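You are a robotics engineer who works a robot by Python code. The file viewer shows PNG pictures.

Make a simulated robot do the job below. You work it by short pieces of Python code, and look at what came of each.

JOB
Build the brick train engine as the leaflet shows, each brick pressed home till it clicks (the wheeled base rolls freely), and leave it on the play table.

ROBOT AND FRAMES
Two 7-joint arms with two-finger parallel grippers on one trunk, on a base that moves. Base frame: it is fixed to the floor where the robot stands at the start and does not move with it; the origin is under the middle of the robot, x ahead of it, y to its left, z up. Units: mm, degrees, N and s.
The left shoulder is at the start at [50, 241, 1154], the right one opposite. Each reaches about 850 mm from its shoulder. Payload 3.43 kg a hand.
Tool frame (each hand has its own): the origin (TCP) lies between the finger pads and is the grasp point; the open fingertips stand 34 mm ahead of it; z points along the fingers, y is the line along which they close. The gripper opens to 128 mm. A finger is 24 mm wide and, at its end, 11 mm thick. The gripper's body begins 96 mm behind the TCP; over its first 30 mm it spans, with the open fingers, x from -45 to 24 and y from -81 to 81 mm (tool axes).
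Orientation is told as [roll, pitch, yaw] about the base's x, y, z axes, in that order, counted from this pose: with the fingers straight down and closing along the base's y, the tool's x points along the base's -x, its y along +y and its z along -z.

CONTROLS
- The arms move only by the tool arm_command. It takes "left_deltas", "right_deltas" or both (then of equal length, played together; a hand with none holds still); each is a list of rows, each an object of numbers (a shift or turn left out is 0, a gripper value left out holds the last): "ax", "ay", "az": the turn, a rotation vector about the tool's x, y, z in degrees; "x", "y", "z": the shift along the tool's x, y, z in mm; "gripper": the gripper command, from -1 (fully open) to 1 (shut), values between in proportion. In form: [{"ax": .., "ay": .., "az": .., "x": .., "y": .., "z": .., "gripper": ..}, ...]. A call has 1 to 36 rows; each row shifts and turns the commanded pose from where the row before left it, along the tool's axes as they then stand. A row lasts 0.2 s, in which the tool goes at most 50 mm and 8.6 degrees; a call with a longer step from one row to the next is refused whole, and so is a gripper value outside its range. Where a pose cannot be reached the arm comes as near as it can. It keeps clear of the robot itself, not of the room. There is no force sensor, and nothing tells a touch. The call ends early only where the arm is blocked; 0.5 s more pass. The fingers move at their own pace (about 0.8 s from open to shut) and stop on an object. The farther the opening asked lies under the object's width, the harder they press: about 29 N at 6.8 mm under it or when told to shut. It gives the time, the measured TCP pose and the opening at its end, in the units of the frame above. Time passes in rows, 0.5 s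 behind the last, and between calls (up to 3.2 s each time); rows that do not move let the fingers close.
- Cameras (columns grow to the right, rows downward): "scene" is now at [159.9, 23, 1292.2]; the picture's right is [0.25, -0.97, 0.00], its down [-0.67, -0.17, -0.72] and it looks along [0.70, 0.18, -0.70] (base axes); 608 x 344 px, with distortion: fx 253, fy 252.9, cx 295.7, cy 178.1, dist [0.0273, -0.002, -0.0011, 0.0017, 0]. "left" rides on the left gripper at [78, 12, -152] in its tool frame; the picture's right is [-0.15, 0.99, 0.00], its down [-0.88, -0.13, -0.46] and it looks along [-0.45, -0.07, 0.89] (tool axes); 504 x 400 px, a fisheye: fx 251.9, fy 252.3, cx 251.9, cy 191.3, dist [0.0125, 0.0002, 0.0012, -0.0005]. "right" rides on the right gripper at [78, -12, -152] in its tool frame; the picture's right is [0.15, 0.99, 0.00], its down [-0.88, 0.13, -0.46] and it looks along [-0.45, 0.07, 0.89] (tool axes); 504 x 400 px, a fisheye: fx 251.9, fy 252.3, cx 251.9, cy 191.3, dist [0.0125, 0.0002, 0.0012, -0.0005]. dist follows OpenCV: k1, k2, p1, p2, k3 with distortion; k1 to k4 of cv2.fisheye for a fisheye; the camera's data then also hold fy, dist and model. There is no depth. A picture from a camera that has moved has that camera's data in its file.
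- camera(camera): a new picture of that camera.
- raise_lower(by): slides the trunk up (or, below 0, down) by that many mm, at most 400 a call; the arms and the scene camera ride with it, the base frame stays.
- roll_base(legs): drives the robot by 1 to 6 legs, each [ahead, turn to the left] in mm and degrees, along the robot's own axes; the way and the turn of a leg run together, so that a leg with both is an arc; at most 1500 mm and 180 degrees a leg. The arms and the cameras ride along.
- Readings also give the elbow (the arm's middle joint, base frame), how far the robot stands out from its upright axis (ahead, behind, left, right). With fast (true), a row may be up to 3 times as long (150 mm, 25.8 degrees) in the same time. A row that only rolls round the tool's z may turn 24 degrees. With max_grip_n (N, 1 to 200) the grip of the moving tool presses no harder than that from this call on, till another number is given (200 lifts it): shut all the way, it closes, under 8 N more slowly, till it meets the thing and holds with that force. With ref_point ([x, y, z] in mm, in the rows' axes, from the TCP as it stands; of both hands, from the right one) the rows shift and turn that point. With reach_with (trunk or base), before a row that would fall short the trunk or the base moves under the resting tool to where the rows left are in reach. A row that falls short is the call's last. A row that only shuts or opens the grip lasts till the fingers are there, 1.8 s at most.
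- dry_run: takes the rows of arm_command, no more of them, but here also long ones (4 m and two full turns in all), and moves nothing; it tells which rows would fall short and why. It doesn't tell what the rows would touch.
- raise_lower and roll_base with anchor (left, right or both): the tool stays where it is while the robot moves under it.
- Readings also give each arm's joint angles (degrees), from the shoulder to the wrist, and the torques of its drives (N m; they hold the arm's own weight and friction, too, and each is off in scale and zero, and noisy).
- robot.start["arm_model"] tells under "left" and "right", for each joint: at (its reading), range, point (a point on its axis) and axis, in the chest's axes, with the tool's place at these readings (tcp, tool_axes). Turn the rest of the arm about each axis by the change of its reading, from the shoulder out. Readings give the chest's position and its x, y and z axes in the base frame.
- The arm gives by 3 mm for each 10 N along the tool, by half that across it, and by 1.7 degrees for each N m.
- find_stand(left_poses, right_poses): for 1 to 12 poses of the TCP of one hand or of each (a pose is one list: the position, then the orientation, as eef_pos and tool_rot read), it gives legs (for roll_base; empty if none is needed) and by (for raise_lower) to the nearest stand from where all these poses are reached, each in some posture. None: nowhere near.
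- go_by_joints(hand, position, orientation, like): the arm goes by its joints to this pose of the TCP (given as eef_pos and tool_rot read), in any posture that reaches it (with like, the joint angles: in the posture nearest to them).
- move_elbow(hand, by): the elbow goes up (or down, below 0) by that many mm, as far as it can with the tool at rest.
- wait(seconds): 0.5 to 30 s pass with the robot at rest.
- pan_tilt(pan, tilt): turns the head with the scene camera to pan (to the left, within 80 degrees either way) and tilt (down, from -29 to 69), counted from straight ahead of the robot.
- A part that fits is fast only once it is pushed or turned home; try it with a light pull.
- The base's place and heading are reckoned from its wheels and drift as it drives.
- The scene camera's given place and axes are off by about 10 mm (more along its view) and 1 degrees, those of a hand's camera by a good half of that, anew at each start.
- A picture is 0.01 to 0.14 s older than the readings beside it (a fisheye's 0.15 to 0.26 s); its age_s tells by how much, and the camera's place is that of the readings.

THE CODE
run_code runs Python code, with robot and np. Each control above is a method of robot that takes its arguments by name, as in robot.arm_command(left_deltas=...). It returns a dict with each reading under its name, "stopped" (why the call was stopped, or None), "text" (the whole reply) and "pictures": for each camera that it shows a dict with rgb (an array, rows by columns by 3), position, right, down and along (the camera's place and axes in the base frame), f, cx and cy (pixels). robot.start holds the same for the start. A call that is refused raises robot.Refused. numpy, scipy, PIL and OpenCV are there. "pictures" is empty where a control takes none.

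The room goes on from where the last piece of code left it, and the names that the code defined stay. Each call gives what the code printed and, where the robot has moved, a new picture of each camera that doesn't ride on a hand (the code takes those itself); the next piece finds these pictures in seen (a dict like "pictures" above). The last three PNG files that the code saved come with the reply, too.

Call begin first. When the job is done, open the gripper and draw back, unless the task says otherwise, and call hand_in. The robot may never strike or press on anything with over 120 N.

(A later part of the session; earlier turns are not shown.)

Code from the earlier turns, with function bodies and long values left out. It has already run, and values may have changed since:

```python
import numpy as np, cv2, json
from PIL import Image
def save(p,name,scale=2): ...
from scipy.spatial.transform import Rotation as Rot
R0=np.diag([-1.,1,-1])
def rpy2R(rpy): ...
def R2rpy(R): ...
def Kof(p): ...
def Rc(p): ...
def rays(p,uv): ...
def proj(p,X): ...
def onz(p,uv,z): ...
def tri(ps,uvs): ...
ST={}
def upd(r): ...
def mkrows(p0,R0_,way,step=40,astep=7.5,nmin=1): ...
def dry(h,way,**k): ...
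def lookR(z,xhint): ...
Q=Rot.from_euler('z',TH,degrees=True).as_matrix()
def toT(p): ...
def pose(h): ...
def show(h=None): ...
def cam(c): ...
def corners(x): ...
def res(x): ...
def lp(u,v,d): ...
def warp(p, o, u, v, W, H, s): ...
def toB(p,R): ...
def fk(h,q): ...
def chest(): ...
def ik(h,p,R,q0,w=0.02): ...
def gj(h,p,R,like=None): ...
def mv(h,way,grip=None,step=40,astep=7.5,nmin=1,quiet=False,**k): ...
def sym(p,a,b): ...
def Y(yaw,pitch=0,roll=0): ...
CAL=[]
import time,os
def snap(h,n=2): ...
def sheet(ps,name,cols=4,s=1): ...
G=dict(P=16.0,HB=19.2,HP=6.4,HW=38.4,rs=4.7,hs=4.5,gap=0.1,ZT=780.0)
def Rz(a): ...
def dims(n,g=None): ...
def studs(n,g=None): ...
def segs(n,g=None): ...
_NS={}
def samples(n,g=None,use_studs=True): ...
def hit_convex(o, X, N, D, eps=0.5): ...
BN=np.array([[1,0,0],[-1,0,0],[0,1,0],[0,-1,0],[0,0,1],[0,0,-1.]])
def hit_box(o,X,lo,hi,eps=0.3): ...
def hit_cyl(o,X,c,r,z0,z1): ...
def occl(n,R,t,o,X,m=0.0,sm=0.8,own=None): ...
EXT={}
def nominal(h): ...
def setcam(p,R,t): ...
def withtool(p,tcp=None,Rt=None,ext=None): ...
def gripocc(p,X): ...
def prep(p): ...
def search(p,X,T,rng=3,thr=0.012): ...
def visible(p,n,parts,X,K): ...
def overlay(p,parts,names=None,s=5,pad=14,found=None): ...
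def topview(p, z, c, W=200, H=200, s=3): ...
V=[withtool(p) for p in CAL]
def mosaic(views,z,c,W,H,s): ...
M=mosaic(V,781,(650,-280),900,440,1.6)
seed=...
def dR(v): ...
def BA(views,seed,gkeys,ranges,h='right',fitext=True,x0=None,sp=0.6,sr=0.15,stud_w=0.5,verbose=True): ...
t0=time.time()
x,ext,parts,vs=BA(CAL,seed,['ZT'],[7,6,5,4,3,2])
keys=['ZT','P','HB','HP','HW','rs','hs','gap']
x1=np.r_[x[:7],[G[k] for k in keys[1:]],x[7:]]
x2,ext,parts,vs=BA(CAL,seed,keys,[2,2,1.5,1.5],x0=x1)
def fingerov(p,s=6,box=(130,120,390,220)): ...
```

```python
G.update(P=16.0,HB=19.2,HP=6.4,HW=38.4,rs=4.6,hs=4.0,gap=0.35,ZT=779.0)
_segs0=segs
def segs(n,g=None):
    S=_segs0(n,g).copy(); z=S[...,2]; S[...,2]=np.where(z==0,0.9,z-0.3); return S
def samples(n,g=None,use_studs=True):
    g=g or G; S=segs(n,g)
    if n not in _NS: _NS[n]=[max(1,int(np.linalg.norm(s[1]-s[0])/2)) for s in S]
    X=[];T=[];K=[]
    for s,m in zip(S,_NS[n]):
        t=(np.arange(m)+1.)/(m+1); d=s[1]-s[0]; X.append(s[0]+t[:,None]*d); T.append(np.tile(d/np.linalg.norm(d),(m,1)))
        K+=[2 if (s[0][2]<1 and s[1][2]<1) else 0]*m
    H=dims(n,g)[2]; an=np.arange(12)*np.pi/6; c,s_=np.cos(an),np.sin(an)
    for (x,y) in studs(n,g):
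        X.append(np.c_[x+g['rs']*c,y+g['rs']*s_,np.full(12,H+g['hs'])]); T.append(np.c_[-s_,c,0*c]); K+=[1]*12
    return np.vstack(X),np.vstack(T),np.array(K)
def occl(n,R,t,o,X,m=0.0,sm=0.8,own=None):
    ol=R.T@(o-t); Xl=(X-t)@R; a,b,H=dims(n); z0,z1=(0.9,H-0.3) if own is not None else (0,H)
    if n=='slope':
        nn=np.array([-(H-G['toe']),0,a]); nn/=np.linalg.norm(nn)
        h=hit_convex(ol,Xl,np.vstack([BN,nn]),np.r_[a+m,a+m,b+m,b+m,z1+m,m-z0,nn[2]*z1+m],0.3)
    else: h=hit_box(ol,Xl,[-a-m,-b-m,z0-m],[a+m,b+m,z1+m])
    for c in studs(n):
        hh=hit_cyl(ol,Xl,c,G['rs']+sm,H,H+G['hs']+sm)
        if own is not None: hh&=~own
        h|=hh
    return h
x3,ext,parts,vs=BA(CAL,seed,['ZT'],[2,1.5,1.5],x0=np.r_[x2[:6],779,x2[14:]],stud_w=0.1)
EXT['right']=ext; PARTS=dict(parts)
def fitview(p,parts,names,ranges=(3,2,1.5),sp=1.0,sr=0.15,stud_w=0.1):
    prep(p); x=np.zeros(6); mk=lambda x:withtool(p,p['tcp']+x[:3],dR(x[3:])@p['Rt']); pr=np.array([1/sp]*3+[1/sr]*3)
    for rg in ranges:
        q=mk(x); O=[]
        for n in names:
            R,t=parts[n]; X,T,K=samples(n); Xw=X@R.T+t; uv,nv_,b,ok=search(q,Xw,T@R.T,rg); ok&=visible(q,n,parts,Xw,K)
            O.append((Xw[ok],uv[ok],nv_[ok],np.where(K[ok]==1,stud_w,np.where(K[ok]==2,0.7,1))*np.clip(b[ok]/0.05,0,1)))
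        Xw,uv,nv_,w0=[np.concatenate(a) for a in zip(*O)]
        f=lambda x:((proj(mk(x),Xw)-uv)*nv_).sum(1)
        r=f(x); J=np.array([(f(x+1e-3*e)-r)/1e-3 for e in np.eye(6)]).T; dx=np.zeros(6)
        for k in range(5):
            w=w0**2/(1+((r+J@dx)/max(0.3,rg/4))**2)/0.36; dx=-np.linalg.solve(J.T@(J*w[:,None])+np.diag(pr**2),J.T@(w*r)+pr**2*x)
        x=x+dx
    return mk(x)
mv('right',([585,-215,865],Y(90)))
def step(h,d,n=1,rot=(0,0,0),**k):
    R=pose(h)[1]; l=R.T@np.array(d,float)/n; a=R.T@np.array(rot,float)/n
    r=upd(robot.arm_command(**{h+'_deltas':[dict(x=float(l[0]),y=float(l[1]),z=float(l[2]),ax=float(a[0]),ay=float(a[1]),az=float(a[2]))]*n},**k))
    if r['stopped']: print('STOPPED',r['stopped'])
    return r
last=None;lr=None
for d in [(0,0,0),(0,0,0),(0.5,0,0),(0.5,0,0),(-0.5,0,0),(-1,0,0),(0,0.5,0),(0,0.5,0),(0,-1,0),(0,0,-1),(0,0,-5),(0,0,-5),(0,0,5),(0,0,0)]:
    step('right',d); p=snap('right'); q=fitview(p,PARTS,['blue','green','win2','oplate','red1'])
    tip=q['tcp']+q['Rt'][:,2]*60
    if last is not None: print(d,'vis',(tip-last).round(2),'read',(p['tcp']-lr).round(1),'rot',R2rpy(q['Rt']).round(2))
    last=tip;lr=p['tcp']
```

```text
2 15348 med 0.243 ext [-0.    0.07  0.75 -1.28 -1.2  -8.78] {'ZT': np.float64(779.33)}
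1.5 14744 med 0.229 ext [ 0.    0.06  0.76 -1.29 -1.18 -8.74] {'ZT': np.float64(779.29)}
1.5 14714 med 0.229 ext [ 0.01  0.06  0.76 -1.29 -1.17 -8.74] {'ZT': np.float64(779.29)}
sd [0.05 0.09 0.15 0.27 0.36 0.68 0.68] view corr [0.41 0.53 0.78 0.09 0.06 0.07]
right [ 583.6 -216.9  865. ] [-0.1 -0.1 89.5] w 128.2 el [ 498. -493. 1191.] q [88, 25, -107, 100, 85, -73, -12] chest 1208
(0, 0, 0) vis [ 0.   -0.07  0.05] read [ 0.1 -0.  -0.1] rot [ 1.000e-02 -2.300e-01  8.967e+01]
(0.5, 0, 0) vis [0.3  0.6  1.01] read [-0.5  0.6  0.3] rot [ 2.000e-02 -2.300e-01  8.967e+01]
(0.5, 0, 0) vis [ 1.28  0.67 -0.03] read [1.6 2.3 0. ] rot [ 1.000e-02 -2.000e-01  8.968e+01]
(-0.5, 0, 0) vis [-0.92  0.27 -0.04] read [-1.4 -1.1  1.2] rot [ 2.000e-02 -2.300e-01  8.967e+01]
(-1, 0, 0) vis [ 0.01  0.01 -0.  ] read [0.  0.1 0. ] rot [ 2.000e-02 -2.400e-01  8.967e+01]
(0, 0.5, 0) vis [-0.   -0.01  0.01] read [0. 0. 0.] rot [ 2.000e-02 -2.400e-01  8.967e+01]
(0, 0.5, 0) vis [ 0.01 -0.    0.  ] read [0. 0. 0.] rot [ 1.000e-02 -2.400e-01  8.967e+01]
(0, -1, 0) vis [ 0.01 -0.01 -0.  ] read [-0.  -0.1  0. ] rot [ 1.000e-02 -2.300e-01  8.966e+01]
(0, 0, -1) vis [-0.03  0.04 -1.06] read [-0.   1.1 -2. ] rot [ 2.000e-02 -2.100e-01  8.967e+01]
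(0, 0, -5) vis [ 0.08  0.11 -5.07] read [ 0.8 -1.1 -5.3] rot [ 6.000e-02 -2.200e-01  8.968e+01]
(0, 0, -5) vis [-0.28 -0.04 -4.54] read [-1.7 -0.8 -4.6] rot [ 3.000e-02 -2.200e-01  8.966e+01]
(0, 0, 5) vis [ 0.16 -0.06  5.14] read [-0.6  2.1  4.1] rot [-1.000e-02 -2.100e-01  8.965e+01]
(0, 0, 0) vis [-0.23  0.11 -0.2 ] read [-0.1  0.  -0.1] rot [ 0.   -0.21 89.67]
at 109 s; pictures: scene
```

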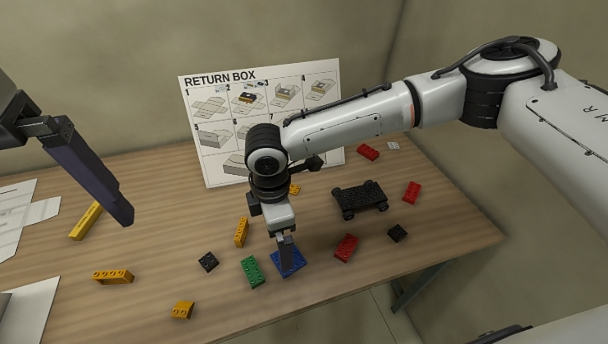

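```python
def steps(h,ds,**k):
    R=pose(h)[1]; rows=[]
    for d in ds:
        d=np.array(list(d)+[0]*(6-len(d)),float); l=R.T@d[:3]; a=R.T@d[3:]
        rows.append(dict(x=float(l[0]),y=float(l[1]),z=float(l[2]),ax=float(a[0]),ay=float(a[1]),az=float(a[2]))); R=R@dR(a)
    r=upd(robot.arm_command(**{h+'_deltas':rows},**k))
    if r['stopped']: print('STOPPED',r['stopped'])
    return r
def meas():
    p=snap('right'); q=fitview(p,PARTS,['blue','green','win2','oplate','red1'],sp=5,sr=0.5); return q['tcp']+q['Rt'][:,2]*60,R2rpy(q['Rt']),p
last,lrot,_=meas()
tests=[[(2,0,0)],[(-2,0,0)],[(0,2,0)],[(0,-2,0)],[(0,0,5),(0.5,0,0),(0,0,-5)],[(0,0,5),(0,0.5,0),(0,0,-5)],[(0,0,5),(-0.5,0,0),(0,0,-5)],[(0,0,5),(0,-0.5,0),(0,0,-5)],[(0,0,5),(0,0,-5)],[(0,0,5),(0,0,-5)],[(0,0,5,0,0,0.4),(0,0,-5)],[(0,0,5,0,0,-0.8),(0,0,-5)],[(0,0,5,0.3,0,0),(0,0,-5)],[(0,0,5),(1,1,0),(0,0,-5)],[(0,0,5),(-1,-1,0),(0,0,-5)],[(0,0,2)]*5,[(0,0,-2)]*5,[(0,0,1)]*5,[(0,0,-1)]*5]
for ds in tests:
    steps('right',ds); tip,rot,p=meas(); s_=np.sum([list(d)+[0]*(6-len(d)) for d in ds],0)
    print(len(ds),s_,'vis',(tip-last).round(2),(rot-lrot).round(2),'chest',p['chest'][0].round(1)); last,lrot=tip,rot
```

```text
1 [2 0 0 0 0 0] vis [ 1.89 -0.65  0.1 ] [-0.01 -0.04 -0.  ] chest [ 152.7 -147.2 1208.2]
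1 [-2  0  0  0  0  0] vis [-1.88  0.1  -0.1 ] [-0.12  0.73  0.24] chest [ 152.7 -147.2 1208.2]
1 [0 2 0 0 0 0] vis [-0.3   1.74  0.1 ] [ 0.1  -0.7  -0.23] chest [ 152.7 -147.2 1208.2]
1 [ 0 -2  0  0  0  0] vis [-0.57 -2.11 -0.09] [ 0.02  0.   -0.04] chest [ 152.7 -147.2 1208.2]
3 [0.5 0.  0.  0.  0.  0. ] vis [ 0.86  0.1  -0.13] [0.03 0.   0.02] chest [ 152.7 -147.2 1208.2]
3 [0.  0.5 0.  0.  0.  0. ] vis [0.18 1.05 0.15] [-0.07  0.01  0.02] chest [ 152.7 -147.2 1208.2]
3 [-0.5  0.   0.   0.   0.   0. ] vis [-0.38 -0.23  0.22] [ 0.02  0.03 -0.01] chest [ 152.6 -147.1 1211.2]
3 [ 0.  -0.5  0.   0.   0.   0. ] vis [ 0.25  0.   -0.81] [-0.01 -0.03 -0.  ] chest [ 152.6 -147.1 1211.2]
2 [0 0 0 0 0 0] vis [0.14 0.09 0.81] [ 0.01 -0.02 -0.01] chest [ 152.6 -147.1 1211.2]
2 [0 0 0 0 0 0] vis [-1.24 -0.57 -0.35] [-0.02 -0.01 -0.02] chest [ 152.6 -147.1 1211.2]
2 [0.  0.  0.  0.  0.  0.4] vis [ 1.04 -0.03  0.27] [-0.01  0.02  0.54] chest [ 152.6 -147.1 1211.2]
2 [ 0.   0.   0.   0.   0.  -0.8] vis [-0.19 -0.97  0.43] [-0.   -0.07 -0.52] chest [ 152.6 -147.1 1211.2]
2 [0.  0.  0.  0.3 0.  0. ] vis [-0.48  0.24  0.06] [0.01 0.06 0.  ] chest [ 152.6 -147.1 1211.2]
3 [1 1 0 0 0 0] vis [1.16 1.27 0.53] [ 0.04 -0.    0.02] chest [ 152.6 -147.1 1211.2]
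3 [-1 -1  0  0  0  0] vis [-0.71  0.11 -1.04] [ 0.01  0.03 -0.01] chest [ 152.6 -147.1 1211.2]
5 [ 0  0 10  0  0  0] vis [ 0.2  -0.94  9.65] [-0.07 -0.06 -0.03] chest [ 152.6 -147.1 1211.2]
5 [  0   0 -10   0   0   0] vis [-0.11  0.51 -9.91] [0.04 0.03 0.01] chest [ 152.6 -147.1 1211.2]
5 [0 0 5 0 0 0] vis [-0.28 -0.1   4.9 ] [-0.1   0.63  0.25] chest [ 153.8 -147.4 1214.9]
5 [ 0  0 -5  0  0  0] vis [ 0.29  0.16 -5.06] [ 0.12 -0.63 -0.26] chest [ 153.8 -147.4 1214.9]
at 136 s; pictures: scene
```

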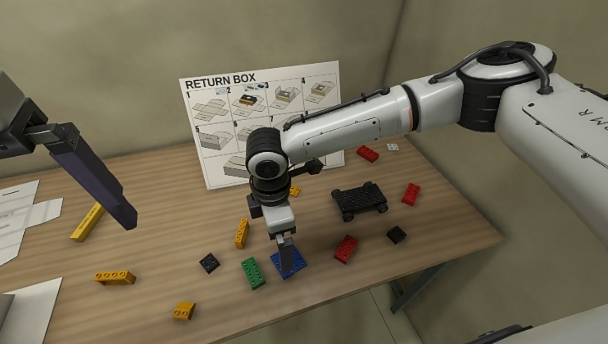

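```python
mv('right',([600,-300,920],Y(90)))
upd(robot.move_elbow(hand='right',by=70)); show('right')
CV=[]
for pos,R in [([650,-440,905],Y(90)),([650,-480,890],Y(0)),([660,-470,890],Y(-70)),([640,-470,890],Y(20,-25)),([650,-450,890],Y(90,20))]:
    mv('right',(pos,R)); CV.append(snap('right'))
    if (Q.T@ST['right_elbow'])[1]<-660: print('elbow near wall'); break
def crop(p,X,r=90,s=4,gam=0.55):
    u,v=proj(p,X)[0].astype(int); im=cv2.getRectSubPix(p['rgb'],(2*r,2*r),(float(u),float(v))); return cv2.resize((255*(im/255.)**gam).astype(np.uint8),None,fx=s,fy=s,interpolation=cv2.INTER_CUBIC)
sheet([crop(withtool(p),[651,-470,805],100,3) for p in CV],'a.png',cols=3)
```

```text
right [ 597.7 -298.1  920.2] [ 0.  -0.4 89.7] w 128.2 el [ 463. -565. 1219.] q [92, 40, -103, 105, 89, -78, -23] chest 1215
right [ 597.9 -297.7  919.8] [ 0.  -0.2 89.7] w 128.2 el [ 471. -531. 1297.] q [110, 32, -127, 105, 102, -61, -24] chest 1215
right [ 649.9 -442.2  906. ] [ 0.   0.3 89.8] w 128.2 el [ 425. -608. 1255.] q [104, 50, -123, 93, 98, -67, -49] chest 1214
right [ 651.6 -480.8  889.6] [ 0.1 -0.2  0.3] w 128.2 el [ 412. -621. 1244.] q [101, 53, -123, 90, 98, -66, 34] chest 1214
right [ 658.5 -470.6  890.4] [ -0.1   0.1 -70.5] w 128.2 el [ 422. -614. 1243.] q [100, 52, -121, 88, 98, -68, 105] chest 1214
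right [ 641.1 -469.8  890.1] [  0.2 -24.7  19.8] w 128.2 el [ 327. -672. 1221.] q [100, 72, -123, 112, 72, -45, 29] chest 1212
elbow near wall
at 150 s; pictures: scene, a.png
```

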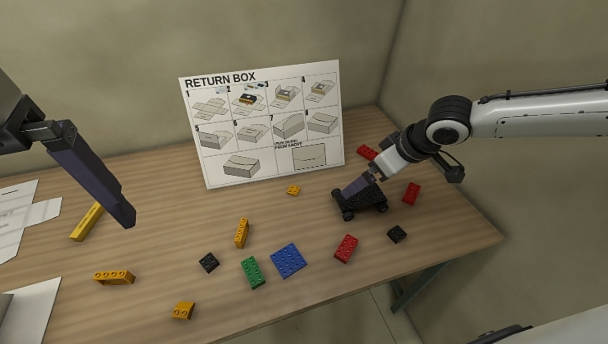

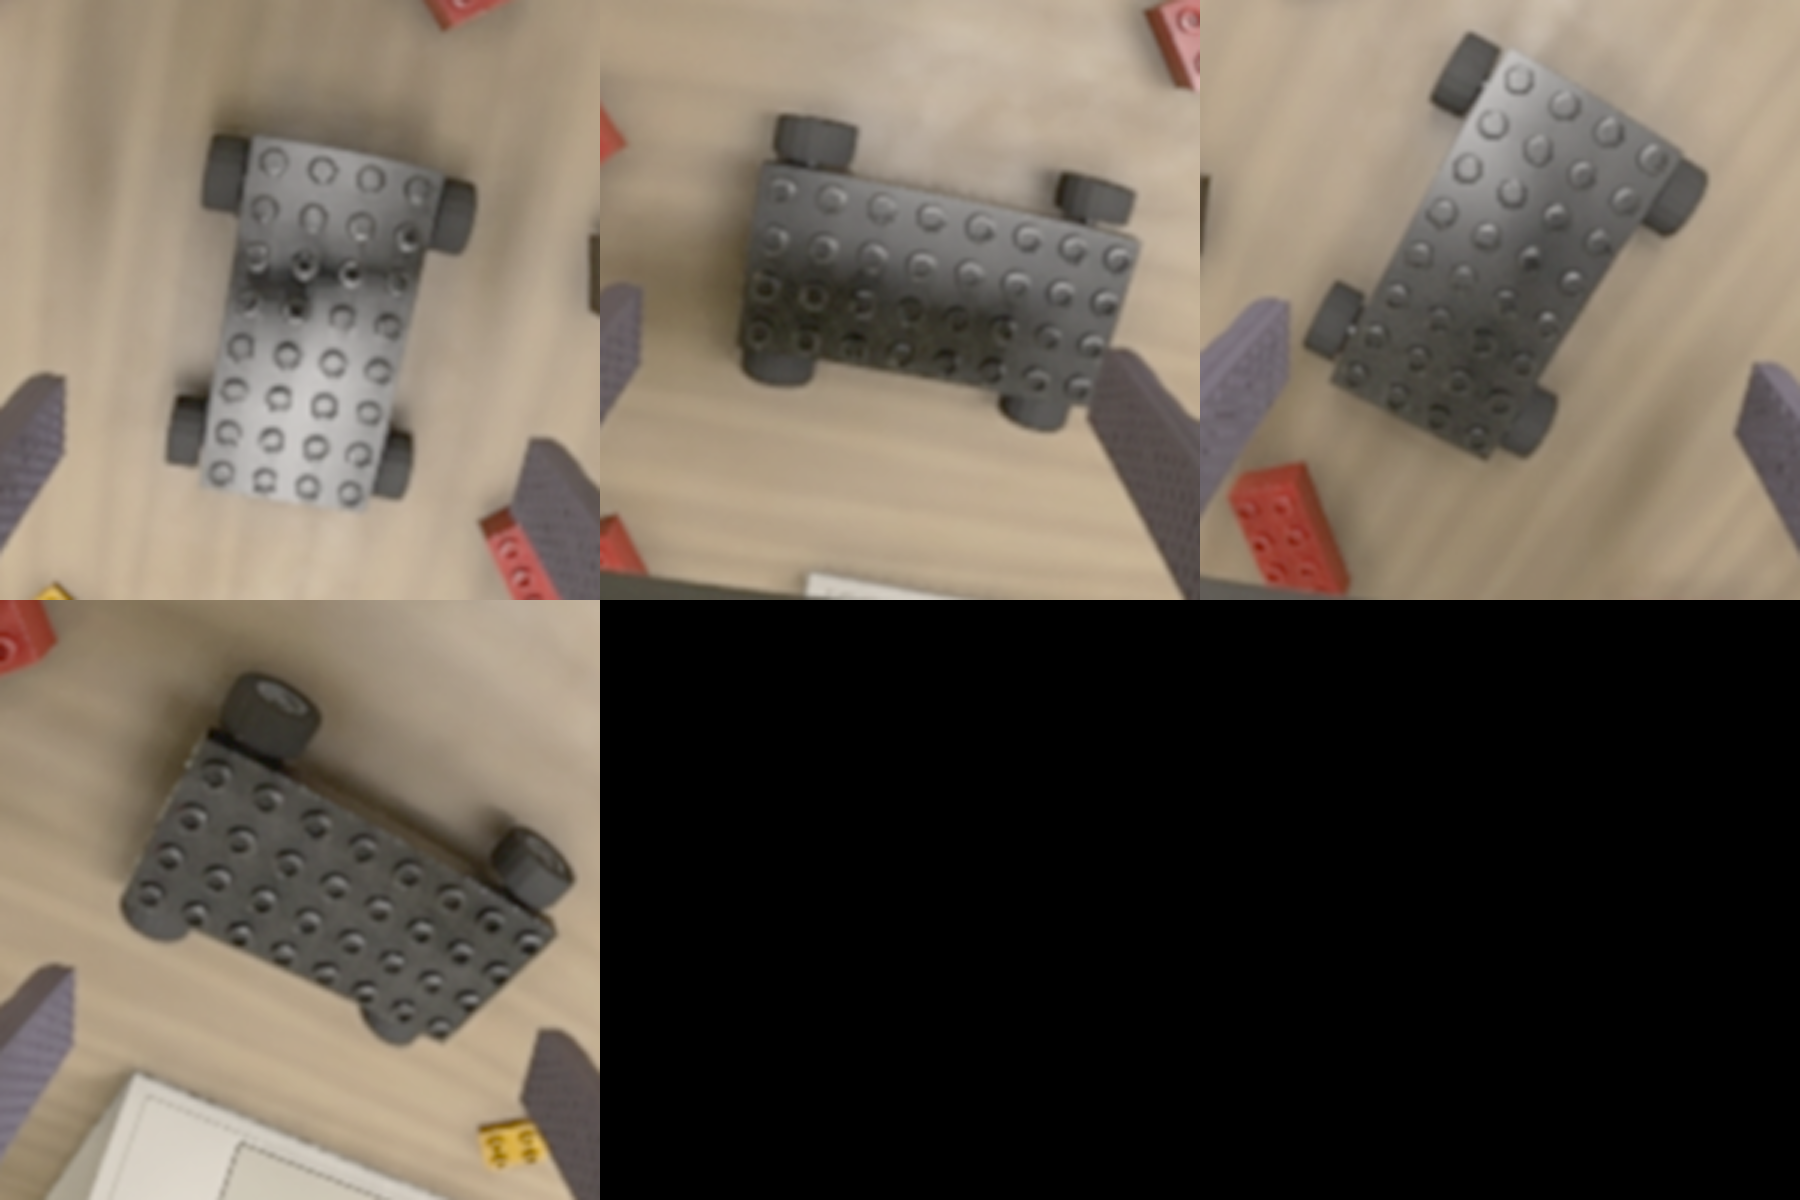

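```python
mv('right',([640,-420,900],Y(20)))
def yawof(R): return float(np.degrees(np.arctan2(R[1,0],R[0,0])))
def fit(views,parts,groups,fixed=(),ranges=(4,3,2,1.5,1.5),sp=0.7,sr=0.12,stud_w=0.15,verbose=True,maxd=420):
    """groups: list of (names, sigma6) rigid groups; sigma (x,y,z,rx,ry,rz) 0 = locked. returns parts, views"""
    for p in views: prep(p)
    ng=len(groups); nv=len(views); sig=np.r_[np.ravel([g[1] for g in groups]),np.tile([sp]*3+[sr]*3,nv)].astype(float); free=np.where(sig>0)[0]
    cen=[parts[g[0][0]][1] for g in groups]; names=[n for g in groups for n in g[0]]+list(fixed)
    def un(x):
        P=dict(parts)
        for i,g in enumerate(groups):
            D=dR(x[6*i+3:6*i+6])
            for n in g[0]: P[n]=(D@parts[n][0],cen[i]+x[6*i:6*i+3]+D@(parts[n][1]-cen[i]))
        return P,[withtool(p,p['tcp']+x[6*(ng+i):6*(ng+i)+3],dR(x[6*(ng+i)+3:6*(ng+i)+6])@p['Rt']) for i,p in enumerate(views)]
    SM={n:samples(n) for n in names}; x=np.zeros(len(sig))
    for rg in ranges:
        P,vs=un(x); obs=[]
        for q in vs:
            o=[]
            for n in names:
                R,t=P[n]
                if np.linalg.norm(t-q['position'])>maxd: continue
                X,T,K=SM[n]; Xw=X@R.T+t; uv,nv_,b,ok=search(q,Xw,T@R.T,rg); ok&=visible(q,n,P,Xw,K)
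                if rg>2.5: ok&=K!=1
                if n=='base': ok&=K!=2
                w=np.where(K==1,stud_w,np.where(K==2,0.7,1))*np.clip(b/0.05,0,1)
                if ok.sum()>3: o.append((n,X[ok],uv[ok],nv_[ok],w[ok]))
            obs.append(o)
        def f(x):
            P,vs=un(x); return np.concatenate([((proj(q,np.vstack([a[1]@P[a[0]][0].T+P[a[0]][1] for a in o]))-np.vstack([a[2] for a in o]))*np.vstack([a[3] for a in o])).sum(1) for q,o in zip(vs,obs) if o])
        w0=np.concatenate([a[4] for o in obs for a in o]); r=f(x); J=np.array([(f(x+1e-3*np.eye(len(x))[j])-r)/1e-3 for j in free]).T; dx=np.zeros(len(free)); pr=1/sig[free]
        for k in range(6):
            w=w0**2/(1+((r+J@dx)/max(0.35,rg/3))**2)/1.0; Hs=J.T@(J*w[:,None])+np.diag(pr**2); dx=-np.linalg.solve(Hs,J.T@(w*r)+pr**2*x[free])
        x[free]+=dx
    P,vs=un(x); r=r+J@dx; lab=np.concatenate([[a[0]]*len(a[4]) for o in obs for a in o])
    if verbose:
        for i,g in enumerate(groups):
            n=g[0][0]; m=np.isin(lab,g[0])&(w0>0.3)
            print(' ',n,P[n][1].round(2),Rot.from_matrix(P[n][0]).as_euler('xyz',degrees=True).round(2),'d',x[6*i:6*i+6].round(2),'n',m.sum(),'med',np.median(np.abs(r[m])).round(2) if m.any() else None)
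    return P,vs
FLAT=(20,20,0,0,0,20)
def put(n,x,y,yaw,z=None): PARTS[n]=(Rz(yaw),np.array([x,y,G['ZT'] if z is None else z],float))
VV=[withtool(p) for p in CV]
def c2p(i,px,py): 
    u,v=proj(VV[i],[651,-470,805])[0].astype(int); return ((px%600+.5)/3-.5-99.5+u,(py%600+.5)/3-.5-99.5+v)
for a in [[(0,252,136),(1,743,347),(2,1490,460)],[(0,443,172),(1,765,163),(2,1330,378)],[(0,366,512),(1,1139,241),(2,1506,48)]]:
    print(tri([VV[i] for i,_,_ in a],[c2p(*b) for b in a]))
Image.fromarray(mosaic(VV[:3],798,(660,-520),440,440,2)).save('mos.png')
```

```text
right [ 639.6 -421.5  899.4] [-0.  -0.4 19.9] w 128.2 el [ 428. -604. 1242.] q [101, 50, -119, 96, 95, -68, 26] chest 1212
(array([ 674.45385925, -523.1088432 ,  809.13824113]), [array([0.4, 0.9]), array([-1.6,  0.5]), array([ 0.2, -0.7])])
(array([ 610.27134019, -521.01397374,  808.1246789 ]), [array([0.3, 0.6]), array([-0.8, -0.2]), array([ 0.5, -0. ])])
(array([ 615.49872051, -394.65010929,  810.43780529]), [array([ 0.7, -0.2]), array([ 0.2, -0.1]), array([1. , 0.3])])
at 151 s; pictures: scene, mos.png
```

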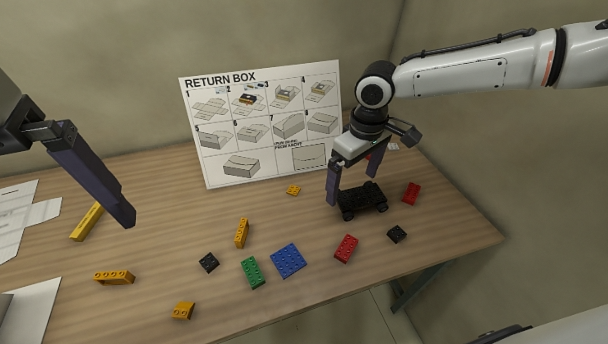

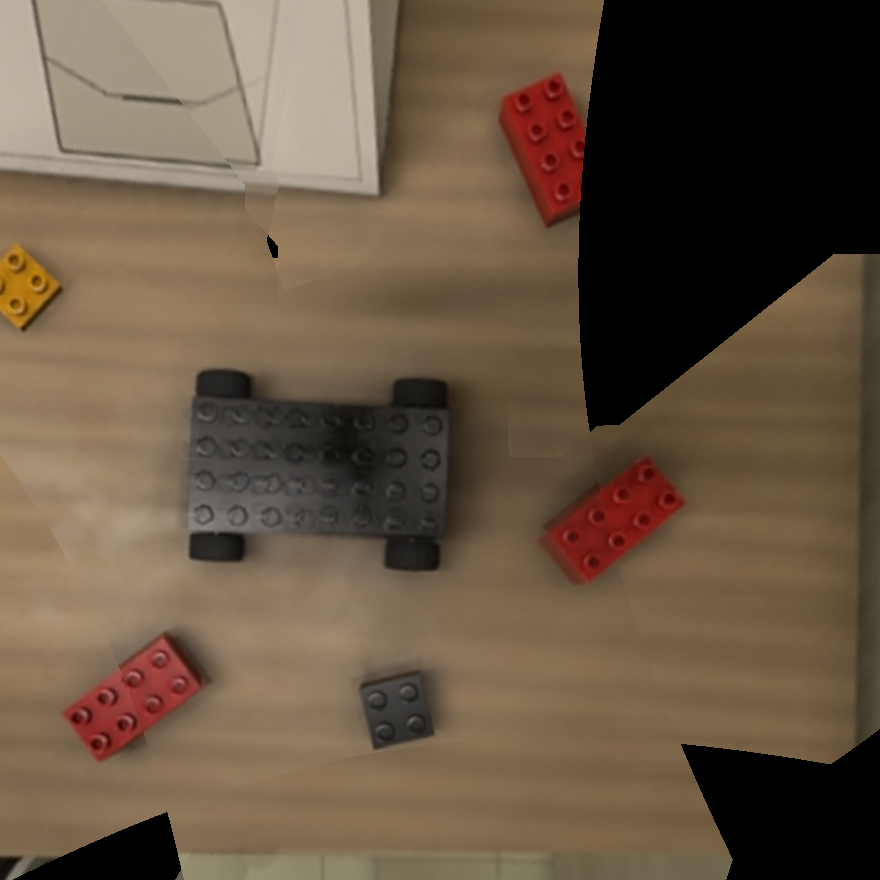

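```python
put('base',645,-458.5,87.5,809-G['HD']); put('red2',620,-609,-54); put('blk2',525,-498,12); put('red3',808,-577,25); put('white',818,-665,-10); put('slope',514,2,156); put('win1',628,128,70)
P,vs=fit(CV,PARTS,[(['base'],(20,20,5,0,0,20)),(['red2'],FLAT),(['blk2'],FLAT),(['red3'],FLAT)],fixed=['red1','oplate'])
PARTS.update(P)
sheet([overlay(v,P,['base'],s=3) for v in vs]+[overlay(vs[0],P,[n],s=4) for n in('red2','blk2','red3','white')],'a.png',cols=4)
```

```text
base [ 644.16 -459.01  805.02] [ 0.    0.   87.46] d [-0.84 -0.51  2.42  0.    0.   -0.04] n 652 med 0.22
  red2 [ 620.23 -608.65  779.29] [  0.     0.   -50.85] d [0.23 0.35 0.   0.   0.   3.15] n 447 med 0.25
  blk2 [ 523.65 -498.59  779.29] [ 0.    0.   13.51] d [-1.35 -0.59  0.    0.    0.    1.51] n 305 med 0.17
  red3 [ 806.06 -577.93  779.29] [ 0.    0.   23.74] d [-1.94 -0.93  0.    0.    0.   -1.26] n 142 med 0.12
at 151 s; pictures: none, as the robot has not moved
```

```python
def sheet(ps,name,cols=4,s=1,mx=1800):
    ims=[cv2.resize(p['rgb'] if isinstance(p,dict) else p,None,fx=s,fy=s,interpolation=cv2.INTER_CUBIC) for p in ps]
    rows=[ims[i:i+cols] for i in range(0,len(ims),cols)]
    W=max(sum(i.shape[1]+4 for i in r) for r in rows); H=sum(max(i.shape[0] for i in r)+4 for r in rows)
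    out=np.zeros((H,W,3),np.uint8); y=0
    for r in rows:
        x=0
        for i in r: out[y:y+i.shape[0],x:x+i.shape[1]]=i; x+=i.shape[1]+4
        y+=max(i.shape[0] for i in r)+4
    k=min(1,mx/max(H,W)); 
    if k<1: out=cv2.resize(out,None,fx=k,fy=k,interpolation=cv2.INTER_AREA)
    Image.fromarray(out).save(name)
sheet([overlay(v,P,['base'],s=4) for v in vs]+[overlay(vs[0],P,[n],s=4) for n in('red2','blk2','red3','white')],'a.png',cols=3)
```

```text
at 151 s; pictures: a.png
```

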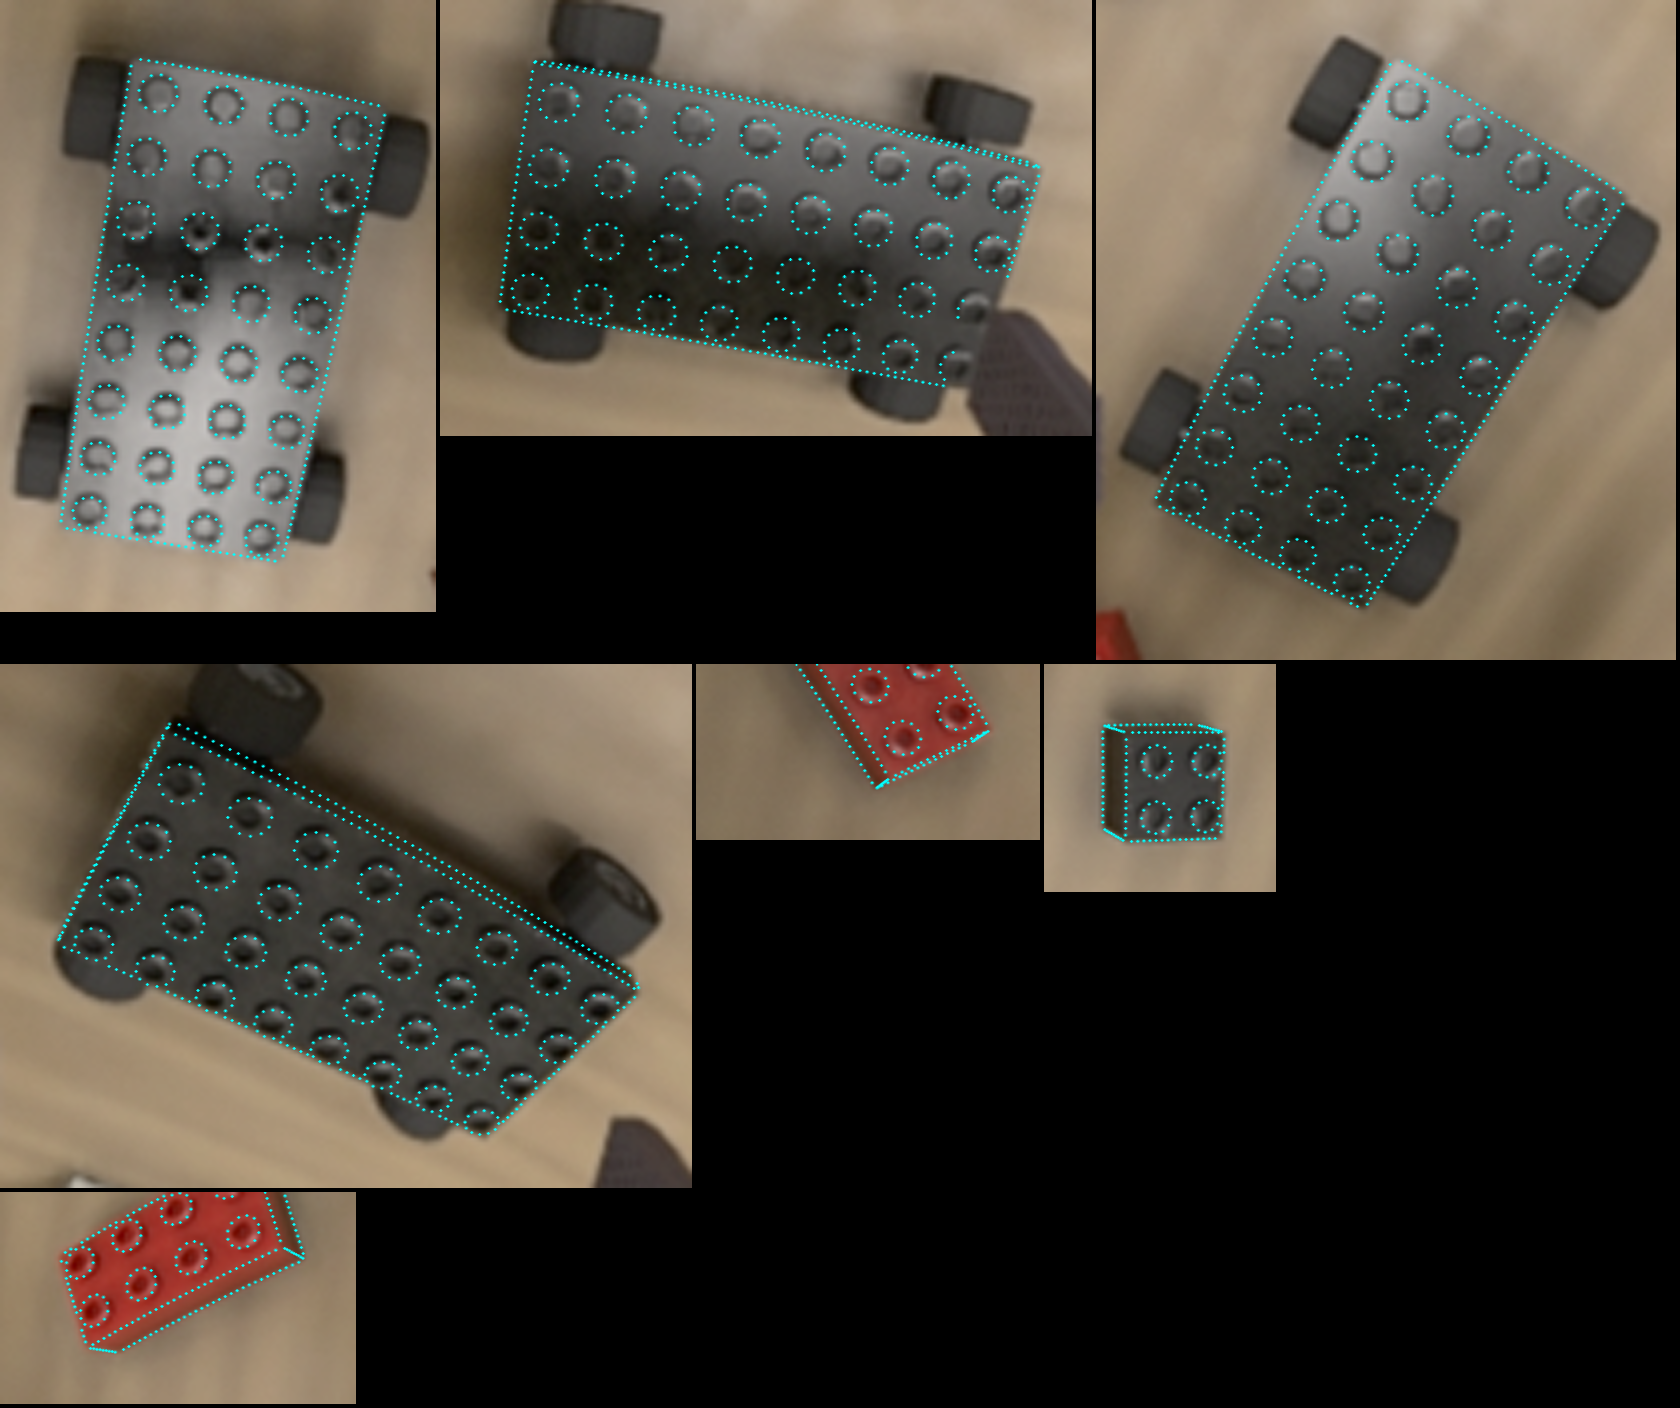

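```python
FM=3
def gcmd(w): return float(np.clip(1-w/64.,-1,1))
def grip(h,w=None,g=None,**k):
    r=upd(robot.arm_command(**{h+'_deltas':[dict(gripper=gcmd(w) if g is None else g)]},**k)); return ST[h+'_width']
def rel(h,q,way,step=40,astep=7.5,nmin=1,**k):
    rows=mkrows(q['tcp'],q['Rt'],way,step,astep,nmin); r=upd(robot.arm_command(**{h+'_deltas':rows},**k))
    if r['stopped']: print('STOPPED',r['stopped'])
    return r
def near_yaw(y,want,per): return y+per*np.round((want-y)/per)
def look(h,n,fixed=(),ranges=(5,4,3,2,1.5,1.5),verbose=True):
    p=snap(h); P,vs=fit([p],PARTS,[([n],FLAT)],fixed=fixed,ranges=ranges,verbose=verbose); PARTS.update(P); return vs[0]
def grasp_pose(n,yaw,tip,dx=0):
    R,t=PARTS[n]; y=near_yaw(yawof(R),yaw,90); Rt=Y(y); return t+[0,0,tip+34]+Rt[:,0]*dx,Rt
def intool(q,n):
    R,t=PARTS[n]; return q['Rt'].T@R,q['Rt'].T@(t-q['tcp'])
def approach(h,n,yaw,tip,w,dx=0,hover=14):
    g,Rt=grasp_pose(n,yaw,tip,dx); H=dims(n)[2]; top=PARTS[n][1][2]+H+4.5+hover+34
    p0,_=pose(h); zs=max(p0[2],top+10)
    mv(h,[([*p0[:2],zs],None),([*g[:2],zs],Rt),([*g[:2],top],Rt)],grip=gcmd(w))
    q=look(h,n); return q
def descend(h,n,q,yaw,tip,dx=0):
    g,Rt=grasp_pose(n,yaw,tip,dx)
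    rel(h,q,[([*g[:2],q['tcp'][2]-3],Rt),(g,Rt)],step=10)
    q=look(h,n,ranges=(3,2,1.5,1.5)); Rl,tl=intool(q,n); print('in tool',tl.round(2),'tool',q['tcp'].round(1),R2rpy(q['Rt']).round(2),'brick yaw',round(yawof(PARTS[n][0]),2)); return q
q=approach('right','red1',36.5,7,90); a=overlay(q,PARTS,['red1'],pad=40)
q=descend('right','red1',q,36.5,7); show('right')
sheet([a,overlay(q,PARTS,['red1'],pad=40)],'a.png')
```

```text
right [ 528.7 -363.4  852.1] [ 0.2  0.3 36.6] w 89.8 el [ 427. -608. 1229.] q [95, 50, -123, 118, 79, -63, 35] chest 1219
  red1 [ 529.66 -366.07  779.29] [  0.     0.   -53.25] d [-0.04 -0.51  0.    0.    0.    0.27] n 135 med 0.19
  red1 [ 530.26 -365.54  779.29] [  0.     0.   -53.46] d [ 0.6   0.53  0.    0.    0.   -0.22] n 129 med 0.17
in tool [-0.14  2.1  39.27] tool [ 531.4 -367.2  818.6] [-0.1  0.  36.9] brick yaw -53.46
right [ 531.4 -367.2  818.4] [-0.1  0.  36.9] w 89.8 el [ 433. -605. 1212.] q [91, 49, -124, 115, 75, -60, 34] chest 1219
at 156 s; pictures: scene, a.png
```

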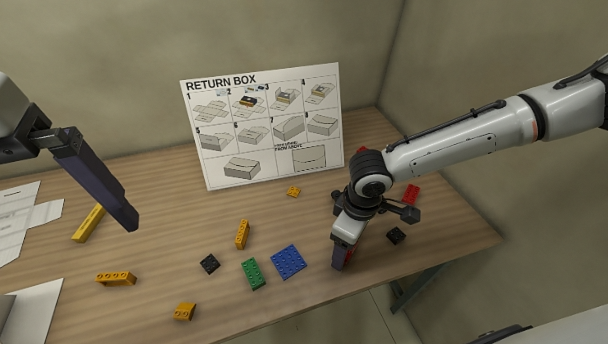

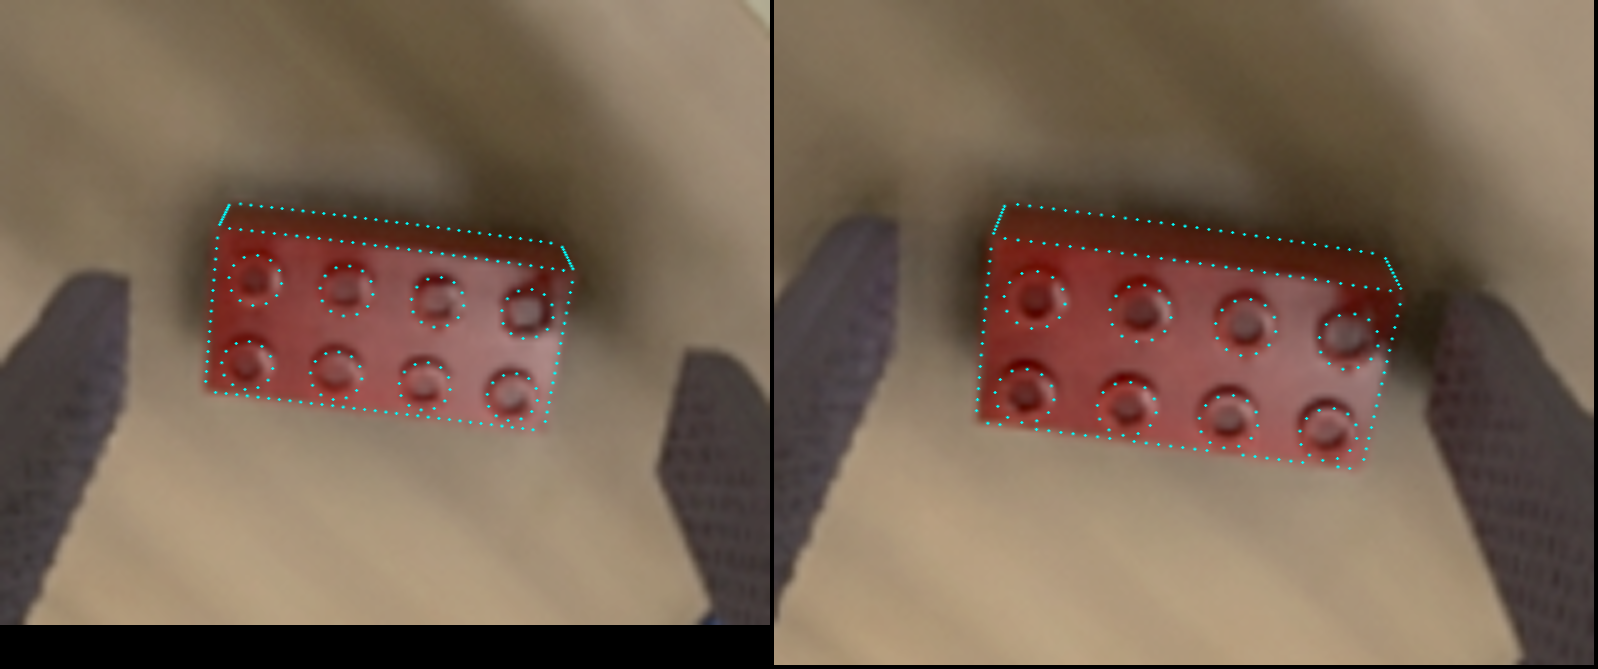

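```python
steps('right',[(0,0,10)]*3)
def meas2():
    p=snap('right'); P,vs=fit([p],PARTS,[],fixed=['red1','blk2','blue','green','base'],ranges=(3,2,1.5,1.5,1.5),sp=2,sr=0.15,verbose=False); return vs[0],p
q0,p0=meas2(); cum=np.zeros(3); tipf=lambda q:q['tcp']+q['Rt'][:,2]*45
for ds in [[(0,0,5),(0,0,-5)]]*6+[[(0,0,0)]]+[[(0.4,0,0)]]*5+[[(0,0.4,0)]]*5+[[(0,0,-0.4)]]*4:
    steps('right',ds); q,p=meas2(); cum+=np.sum(ds,0)
    print(cum.round(1),'err',(tipf(q)-tipf(q0)-cum).round(2),'read-vis',(p['tcp']-q['tcp']).round(1),R2rpy(q['Rt']).round(2),round(p['chest'][0][2],1))
```

```text
[0. 0. 0.] err [-0.61 -0.7   0.47] read-vis [-0.6 -0.1 -0.3] [-1.000e-02  8.000e-02  3.687e+01] 1218.6
[0. 0. 0.] err [-1.1  -1.54 -0.31] read-vis [ 0.2 -0.9  0.9] [2.000e-02 7.000e-02 3.688e+01] 1223.4
[0. 0. 0.] err [-1.04 -0.63  0.25] read-vis [-1.  -0.6 -0.4] [ 0.    0.09 36.82] 1223.4
[0. 0. 0.] err [-0.12  0.13 -0.08] read-vis [ 0.1 -0.   0.5] [1.000e-02 8.000e-02 3.683e+01] 1223.4
[0. 0. 0.] err [-0.82 -0.7   0.24] read-vis [-0.2 -0.3  0.1] [1.000e-02 8.000e-02 3.685e+01] 1223.4
[0. 0. 0.] err [-1.24 -1.16  0.62] read-vis [-0.7  0.9  0.3] [-0.    0.08 36.83] 1223.4
[0. 0. 0.] err [-1.24 -1.15  0.66] read-vis [-0.7  0.9  0.4] [-1.000e-02  8.000e-02  3.683e+01] 1223.4
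[0.4 0.  0. ] err [-0.3  -0.68  0.62] read-vis [-1.1  0.3  0.1] [2.000e-02 8.000e-02 3.681e+01] 1223.4
[0.8 0.  0. ] err [-0.74 -0.57  0.63] read-vis [-1.   0.2  0.2] [2.000e-02 7.000e-02 3.683e+01] 1223.4
[1.2 0.  0. ] err [-1.2  -0.64 -0.4 ] read-vis [-0.8 -0.3  0.3] [2.000e-02 7.000e-02 3.684e+01] 1223.4
[1.6 0.  0. ] err [-1.55 -0.59 -0.33] read-vis [-0.9 -0.4  0.3] [1.000e-02 7.000e-02 3.684e+01] 1223.4
[2. 0. 0.] err [-1.97 -0.6  -0.32] read-vis [-0.8 -0.4  0.3] [2.000e-02 8.000e-02 3.684e+01] 1223.4
[2.  0.4 0. ] err [-1.65 -0.13 -0.34] read-vis [-0.3  0.  -0.3] [ 0.    0.08 36.82] 1223.4
[2.  0.8 0. ] err [-1.69 -0.44 -0.27] read-vis [-0.2 -0.1 -0.3] [1.000e-02 9.000e-02 3.683e+01] 1223.4
[2.  1.2 0. ] err [-1.37  0.02 -0.21] read-vis [-0.7 -0.1  0.4] [1.00e-02 9.00e-02 3.68e+01] 1223.4
[2.  1.6 0. ] err [-1.36 -0.34 -0.31] read-vis [-0.7 -0.1  0.5] [2.000e-02 8.000e-02 3.683e+01] 1223.4
[2. 2. 0.] err [-1.34 -0.74 -0.27] read-vis [-0.7 -0.1  0.5] [1.000e-02 8.000e-02 3.682e+01] 1223.4
[ 2.   2.  -0.4] err [-1.3  -0.82 -1.03] read-vis [ 0.2 -0.2 -0.6] [2.000e-02 7.000e-02 3.682e+01] 1223.4
[ 2.   2.  -0.8] err [-1.32 -0.75 -0.54] read-vis [ 0.2 -0.1 -0.6] [1.000e-02 7.000e-02 3.683e+01] 1223.4
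[ 2.   2.  -1.2] err [-1.3  -0.81 -0.17] read-vis [ 0.2 -0.2 -0.7] [2.000e-02 7.000e-02 3.683e+01] 1223.4
[ 2.   2.  -1.6] err [-1.36 -0.8  -0.81] read-vis [-1.  0. -0.] [1.000e-02 7.000e-02 3.683e+01] 1223.4
at 178 s; pictures: scene
```

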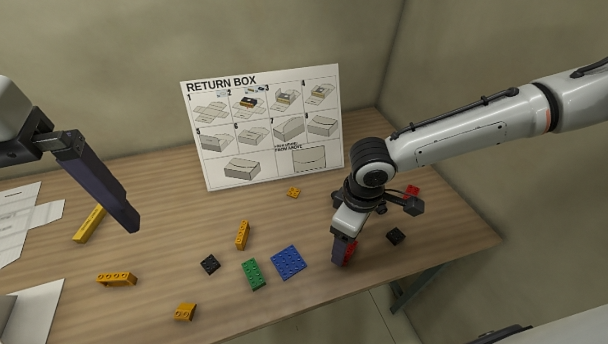

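```python
CMD={h:pose(h) for h in('left','right')}
def blend(h,p,R,k):
    c,C=CMD[h]; CMD[h]=(c+k*(p-c),Rot.from_rotvec(k*Rot.from_matrix(R@C.T).as_rotvec()).as_matrix()@C)
def send(h,rows,k=0.2,**kw):
    for i in range(0,len(rows),36):
        part=rows[i:i+36]; r=upd(robot.arm_command(**{h+'_deltas':part},**kw)); p,R=CMD[h]
        for w in part: p=p+R@np.array([w.get(a,0) for a in 'xyz']); R=R@dR([w.get(a,0) for a in('ax','ay','az')])
        CMD[h]=(p,R); pm,Rm=pose(h); note=[l for l in r['text'].split('\n') if 'short' in l or 'block' in l]
        if r['stopped'] or note: print('STOPPED/SHORT',r['stopped'],note); CMD[h]=(pm,Rm); return r
        if k:
            if np.linalg.norm(pm-p)>5: print('OFF',(pm-p).round(1))
            blend(h,pm,Rm,k)
    ey=(Q.T@ST['right_elbow'])[1]
    if ey<-645: print('!! elbow y',ey.round())
    return r
def mv(h,way,grip=None,step=40,astep=7.5,nmin=1,quiet=False,k=0.2,**kw):
    if isinstance(way,tuple): way=[way]
    rows=mkrows(*CMD[h],way,step,astep,nmin)
    if grip is not None: rows[0]['gripper']=grip
    r=send(h,rows,k,**kw)
    if not quiet: show(h)
    return r
def by(h,d,step=10,k=0.2,quiet=True,**kw): return mv(h,(CMD[h][0]+np.array(d,float),None),step=step,k=k,quiet=quiet,**kw)
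def approach(h,n,yaw,tip,w,dx=0,hover=14):
    g,Rt=grasp_pose(n,yaw,tip,dx); H=dims(n)[2]; top=PARTS[n][1][2]+H+4.5+hover+34
    p0=CMD[h][0]; zs=max(p0[2],top+10)
    mv(h,[([*p0[:2],zs],None),([*g[:2],zs],Rt),([*g[:2],top],Rt)],grip=gcmd(w))
    return look(h,n)
def descend(h,n,yaw,tip,dx=0,k=0.2):
    g,Rt=grasp_pose(n,yaw,tip,dx)
    mv(h,[([*g[:2],max(g[2],CMD[h][0][2]-3)],Rt),(g,Rt)],step=10,quiet=True,k=k)
    q=look(h,n,ranges=(3,2,1.5,1.5)); Rl,tl=intool(q,n); print('in tool',tl.round(2),'tool',q['tcp'].round(1),R2rpy(q['Rt']).round(2),'brick yaw',round(yawof(PARTS[n][0]),2),'cmd',CMD[h][0].round(1)); return q
HELD={}
def close(h,n,**kw):
    grip(h,g=1,**kw); q=look(h,n,ranges=(4,3,2,1.5,1.5)); HELD[n]=intool(q,n); print('width',ST[h+'_width'],'held',HELD[n][1].round(2),Rot.from_matrix(R0@HELD[n][0]).as_euler('xyz',degrees=True).round(2)); return q
def inhand(h,n,p=None,sig=(1.5,1.5,0.5,0.5,0.5,1.5),ranges=(3,2,1.5,1.5),update=True):
    p=p or snap(h); P0={n:(p['Rt']@HELD[n][0],p['tcp']+p['Rt']@HELD[n][1])}
    P,vs=fit([p],P0,[([n],sig)],ranges=ranges,sp=0,sr=0,verbose=False); q=vs[0]; R,t=P[n]; new=(q['Rt'].T@R,q['Rt'].T@(t-q['tcp']))
    print('in hand',new[1].round(2),Rot.from_matrix(R0@new[0]).as_euler('xyz',degrees=True).round(2),'w',ST[h+'_width'])
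    if update: HELD[n]=new
    PARTS[n]=P[n]; return q
q=descend('right','red1',36.5,7)
q=close('right','red1'); a=overlay(q,PARTS,['red1'],pad=30)
by('right',(0,0,30)); q=inhand('right','red1'); sheet([a,overlay(q,PARTS,['red1'],pad=30)],'a.png')
```

```text
red1 [ 529.57 -364.64  779.29] [  0.     0.   -53.61] d [-0.69  0.91  0.    0.    0.   -0.15] n 134 med 0.24
in tool [ 1.04  0.71 42.16] tool [ 530.8 -364.6  821.4] [-1.00e-02  0.00e+00  3.65e+01] brick yaw -53.61 cmd [ 530.3 -365.4  820.6]
  red1 [ 529.94 -365.44  779.29] [  0.     0.   -54.05] d [ 0.37 -0.8   0.    0.    0.   -0.44] n 104 med 0.26
width 62.4 held [ 1.23 -0.16 42.55] [ -0.     0.   -90.55]
in hand [ 1.27 -0.08 42.46] [-1.00e-01  3.00e-02 -9.05e+01] w 62.4
at 182 s; pictures: scene, a.png
```

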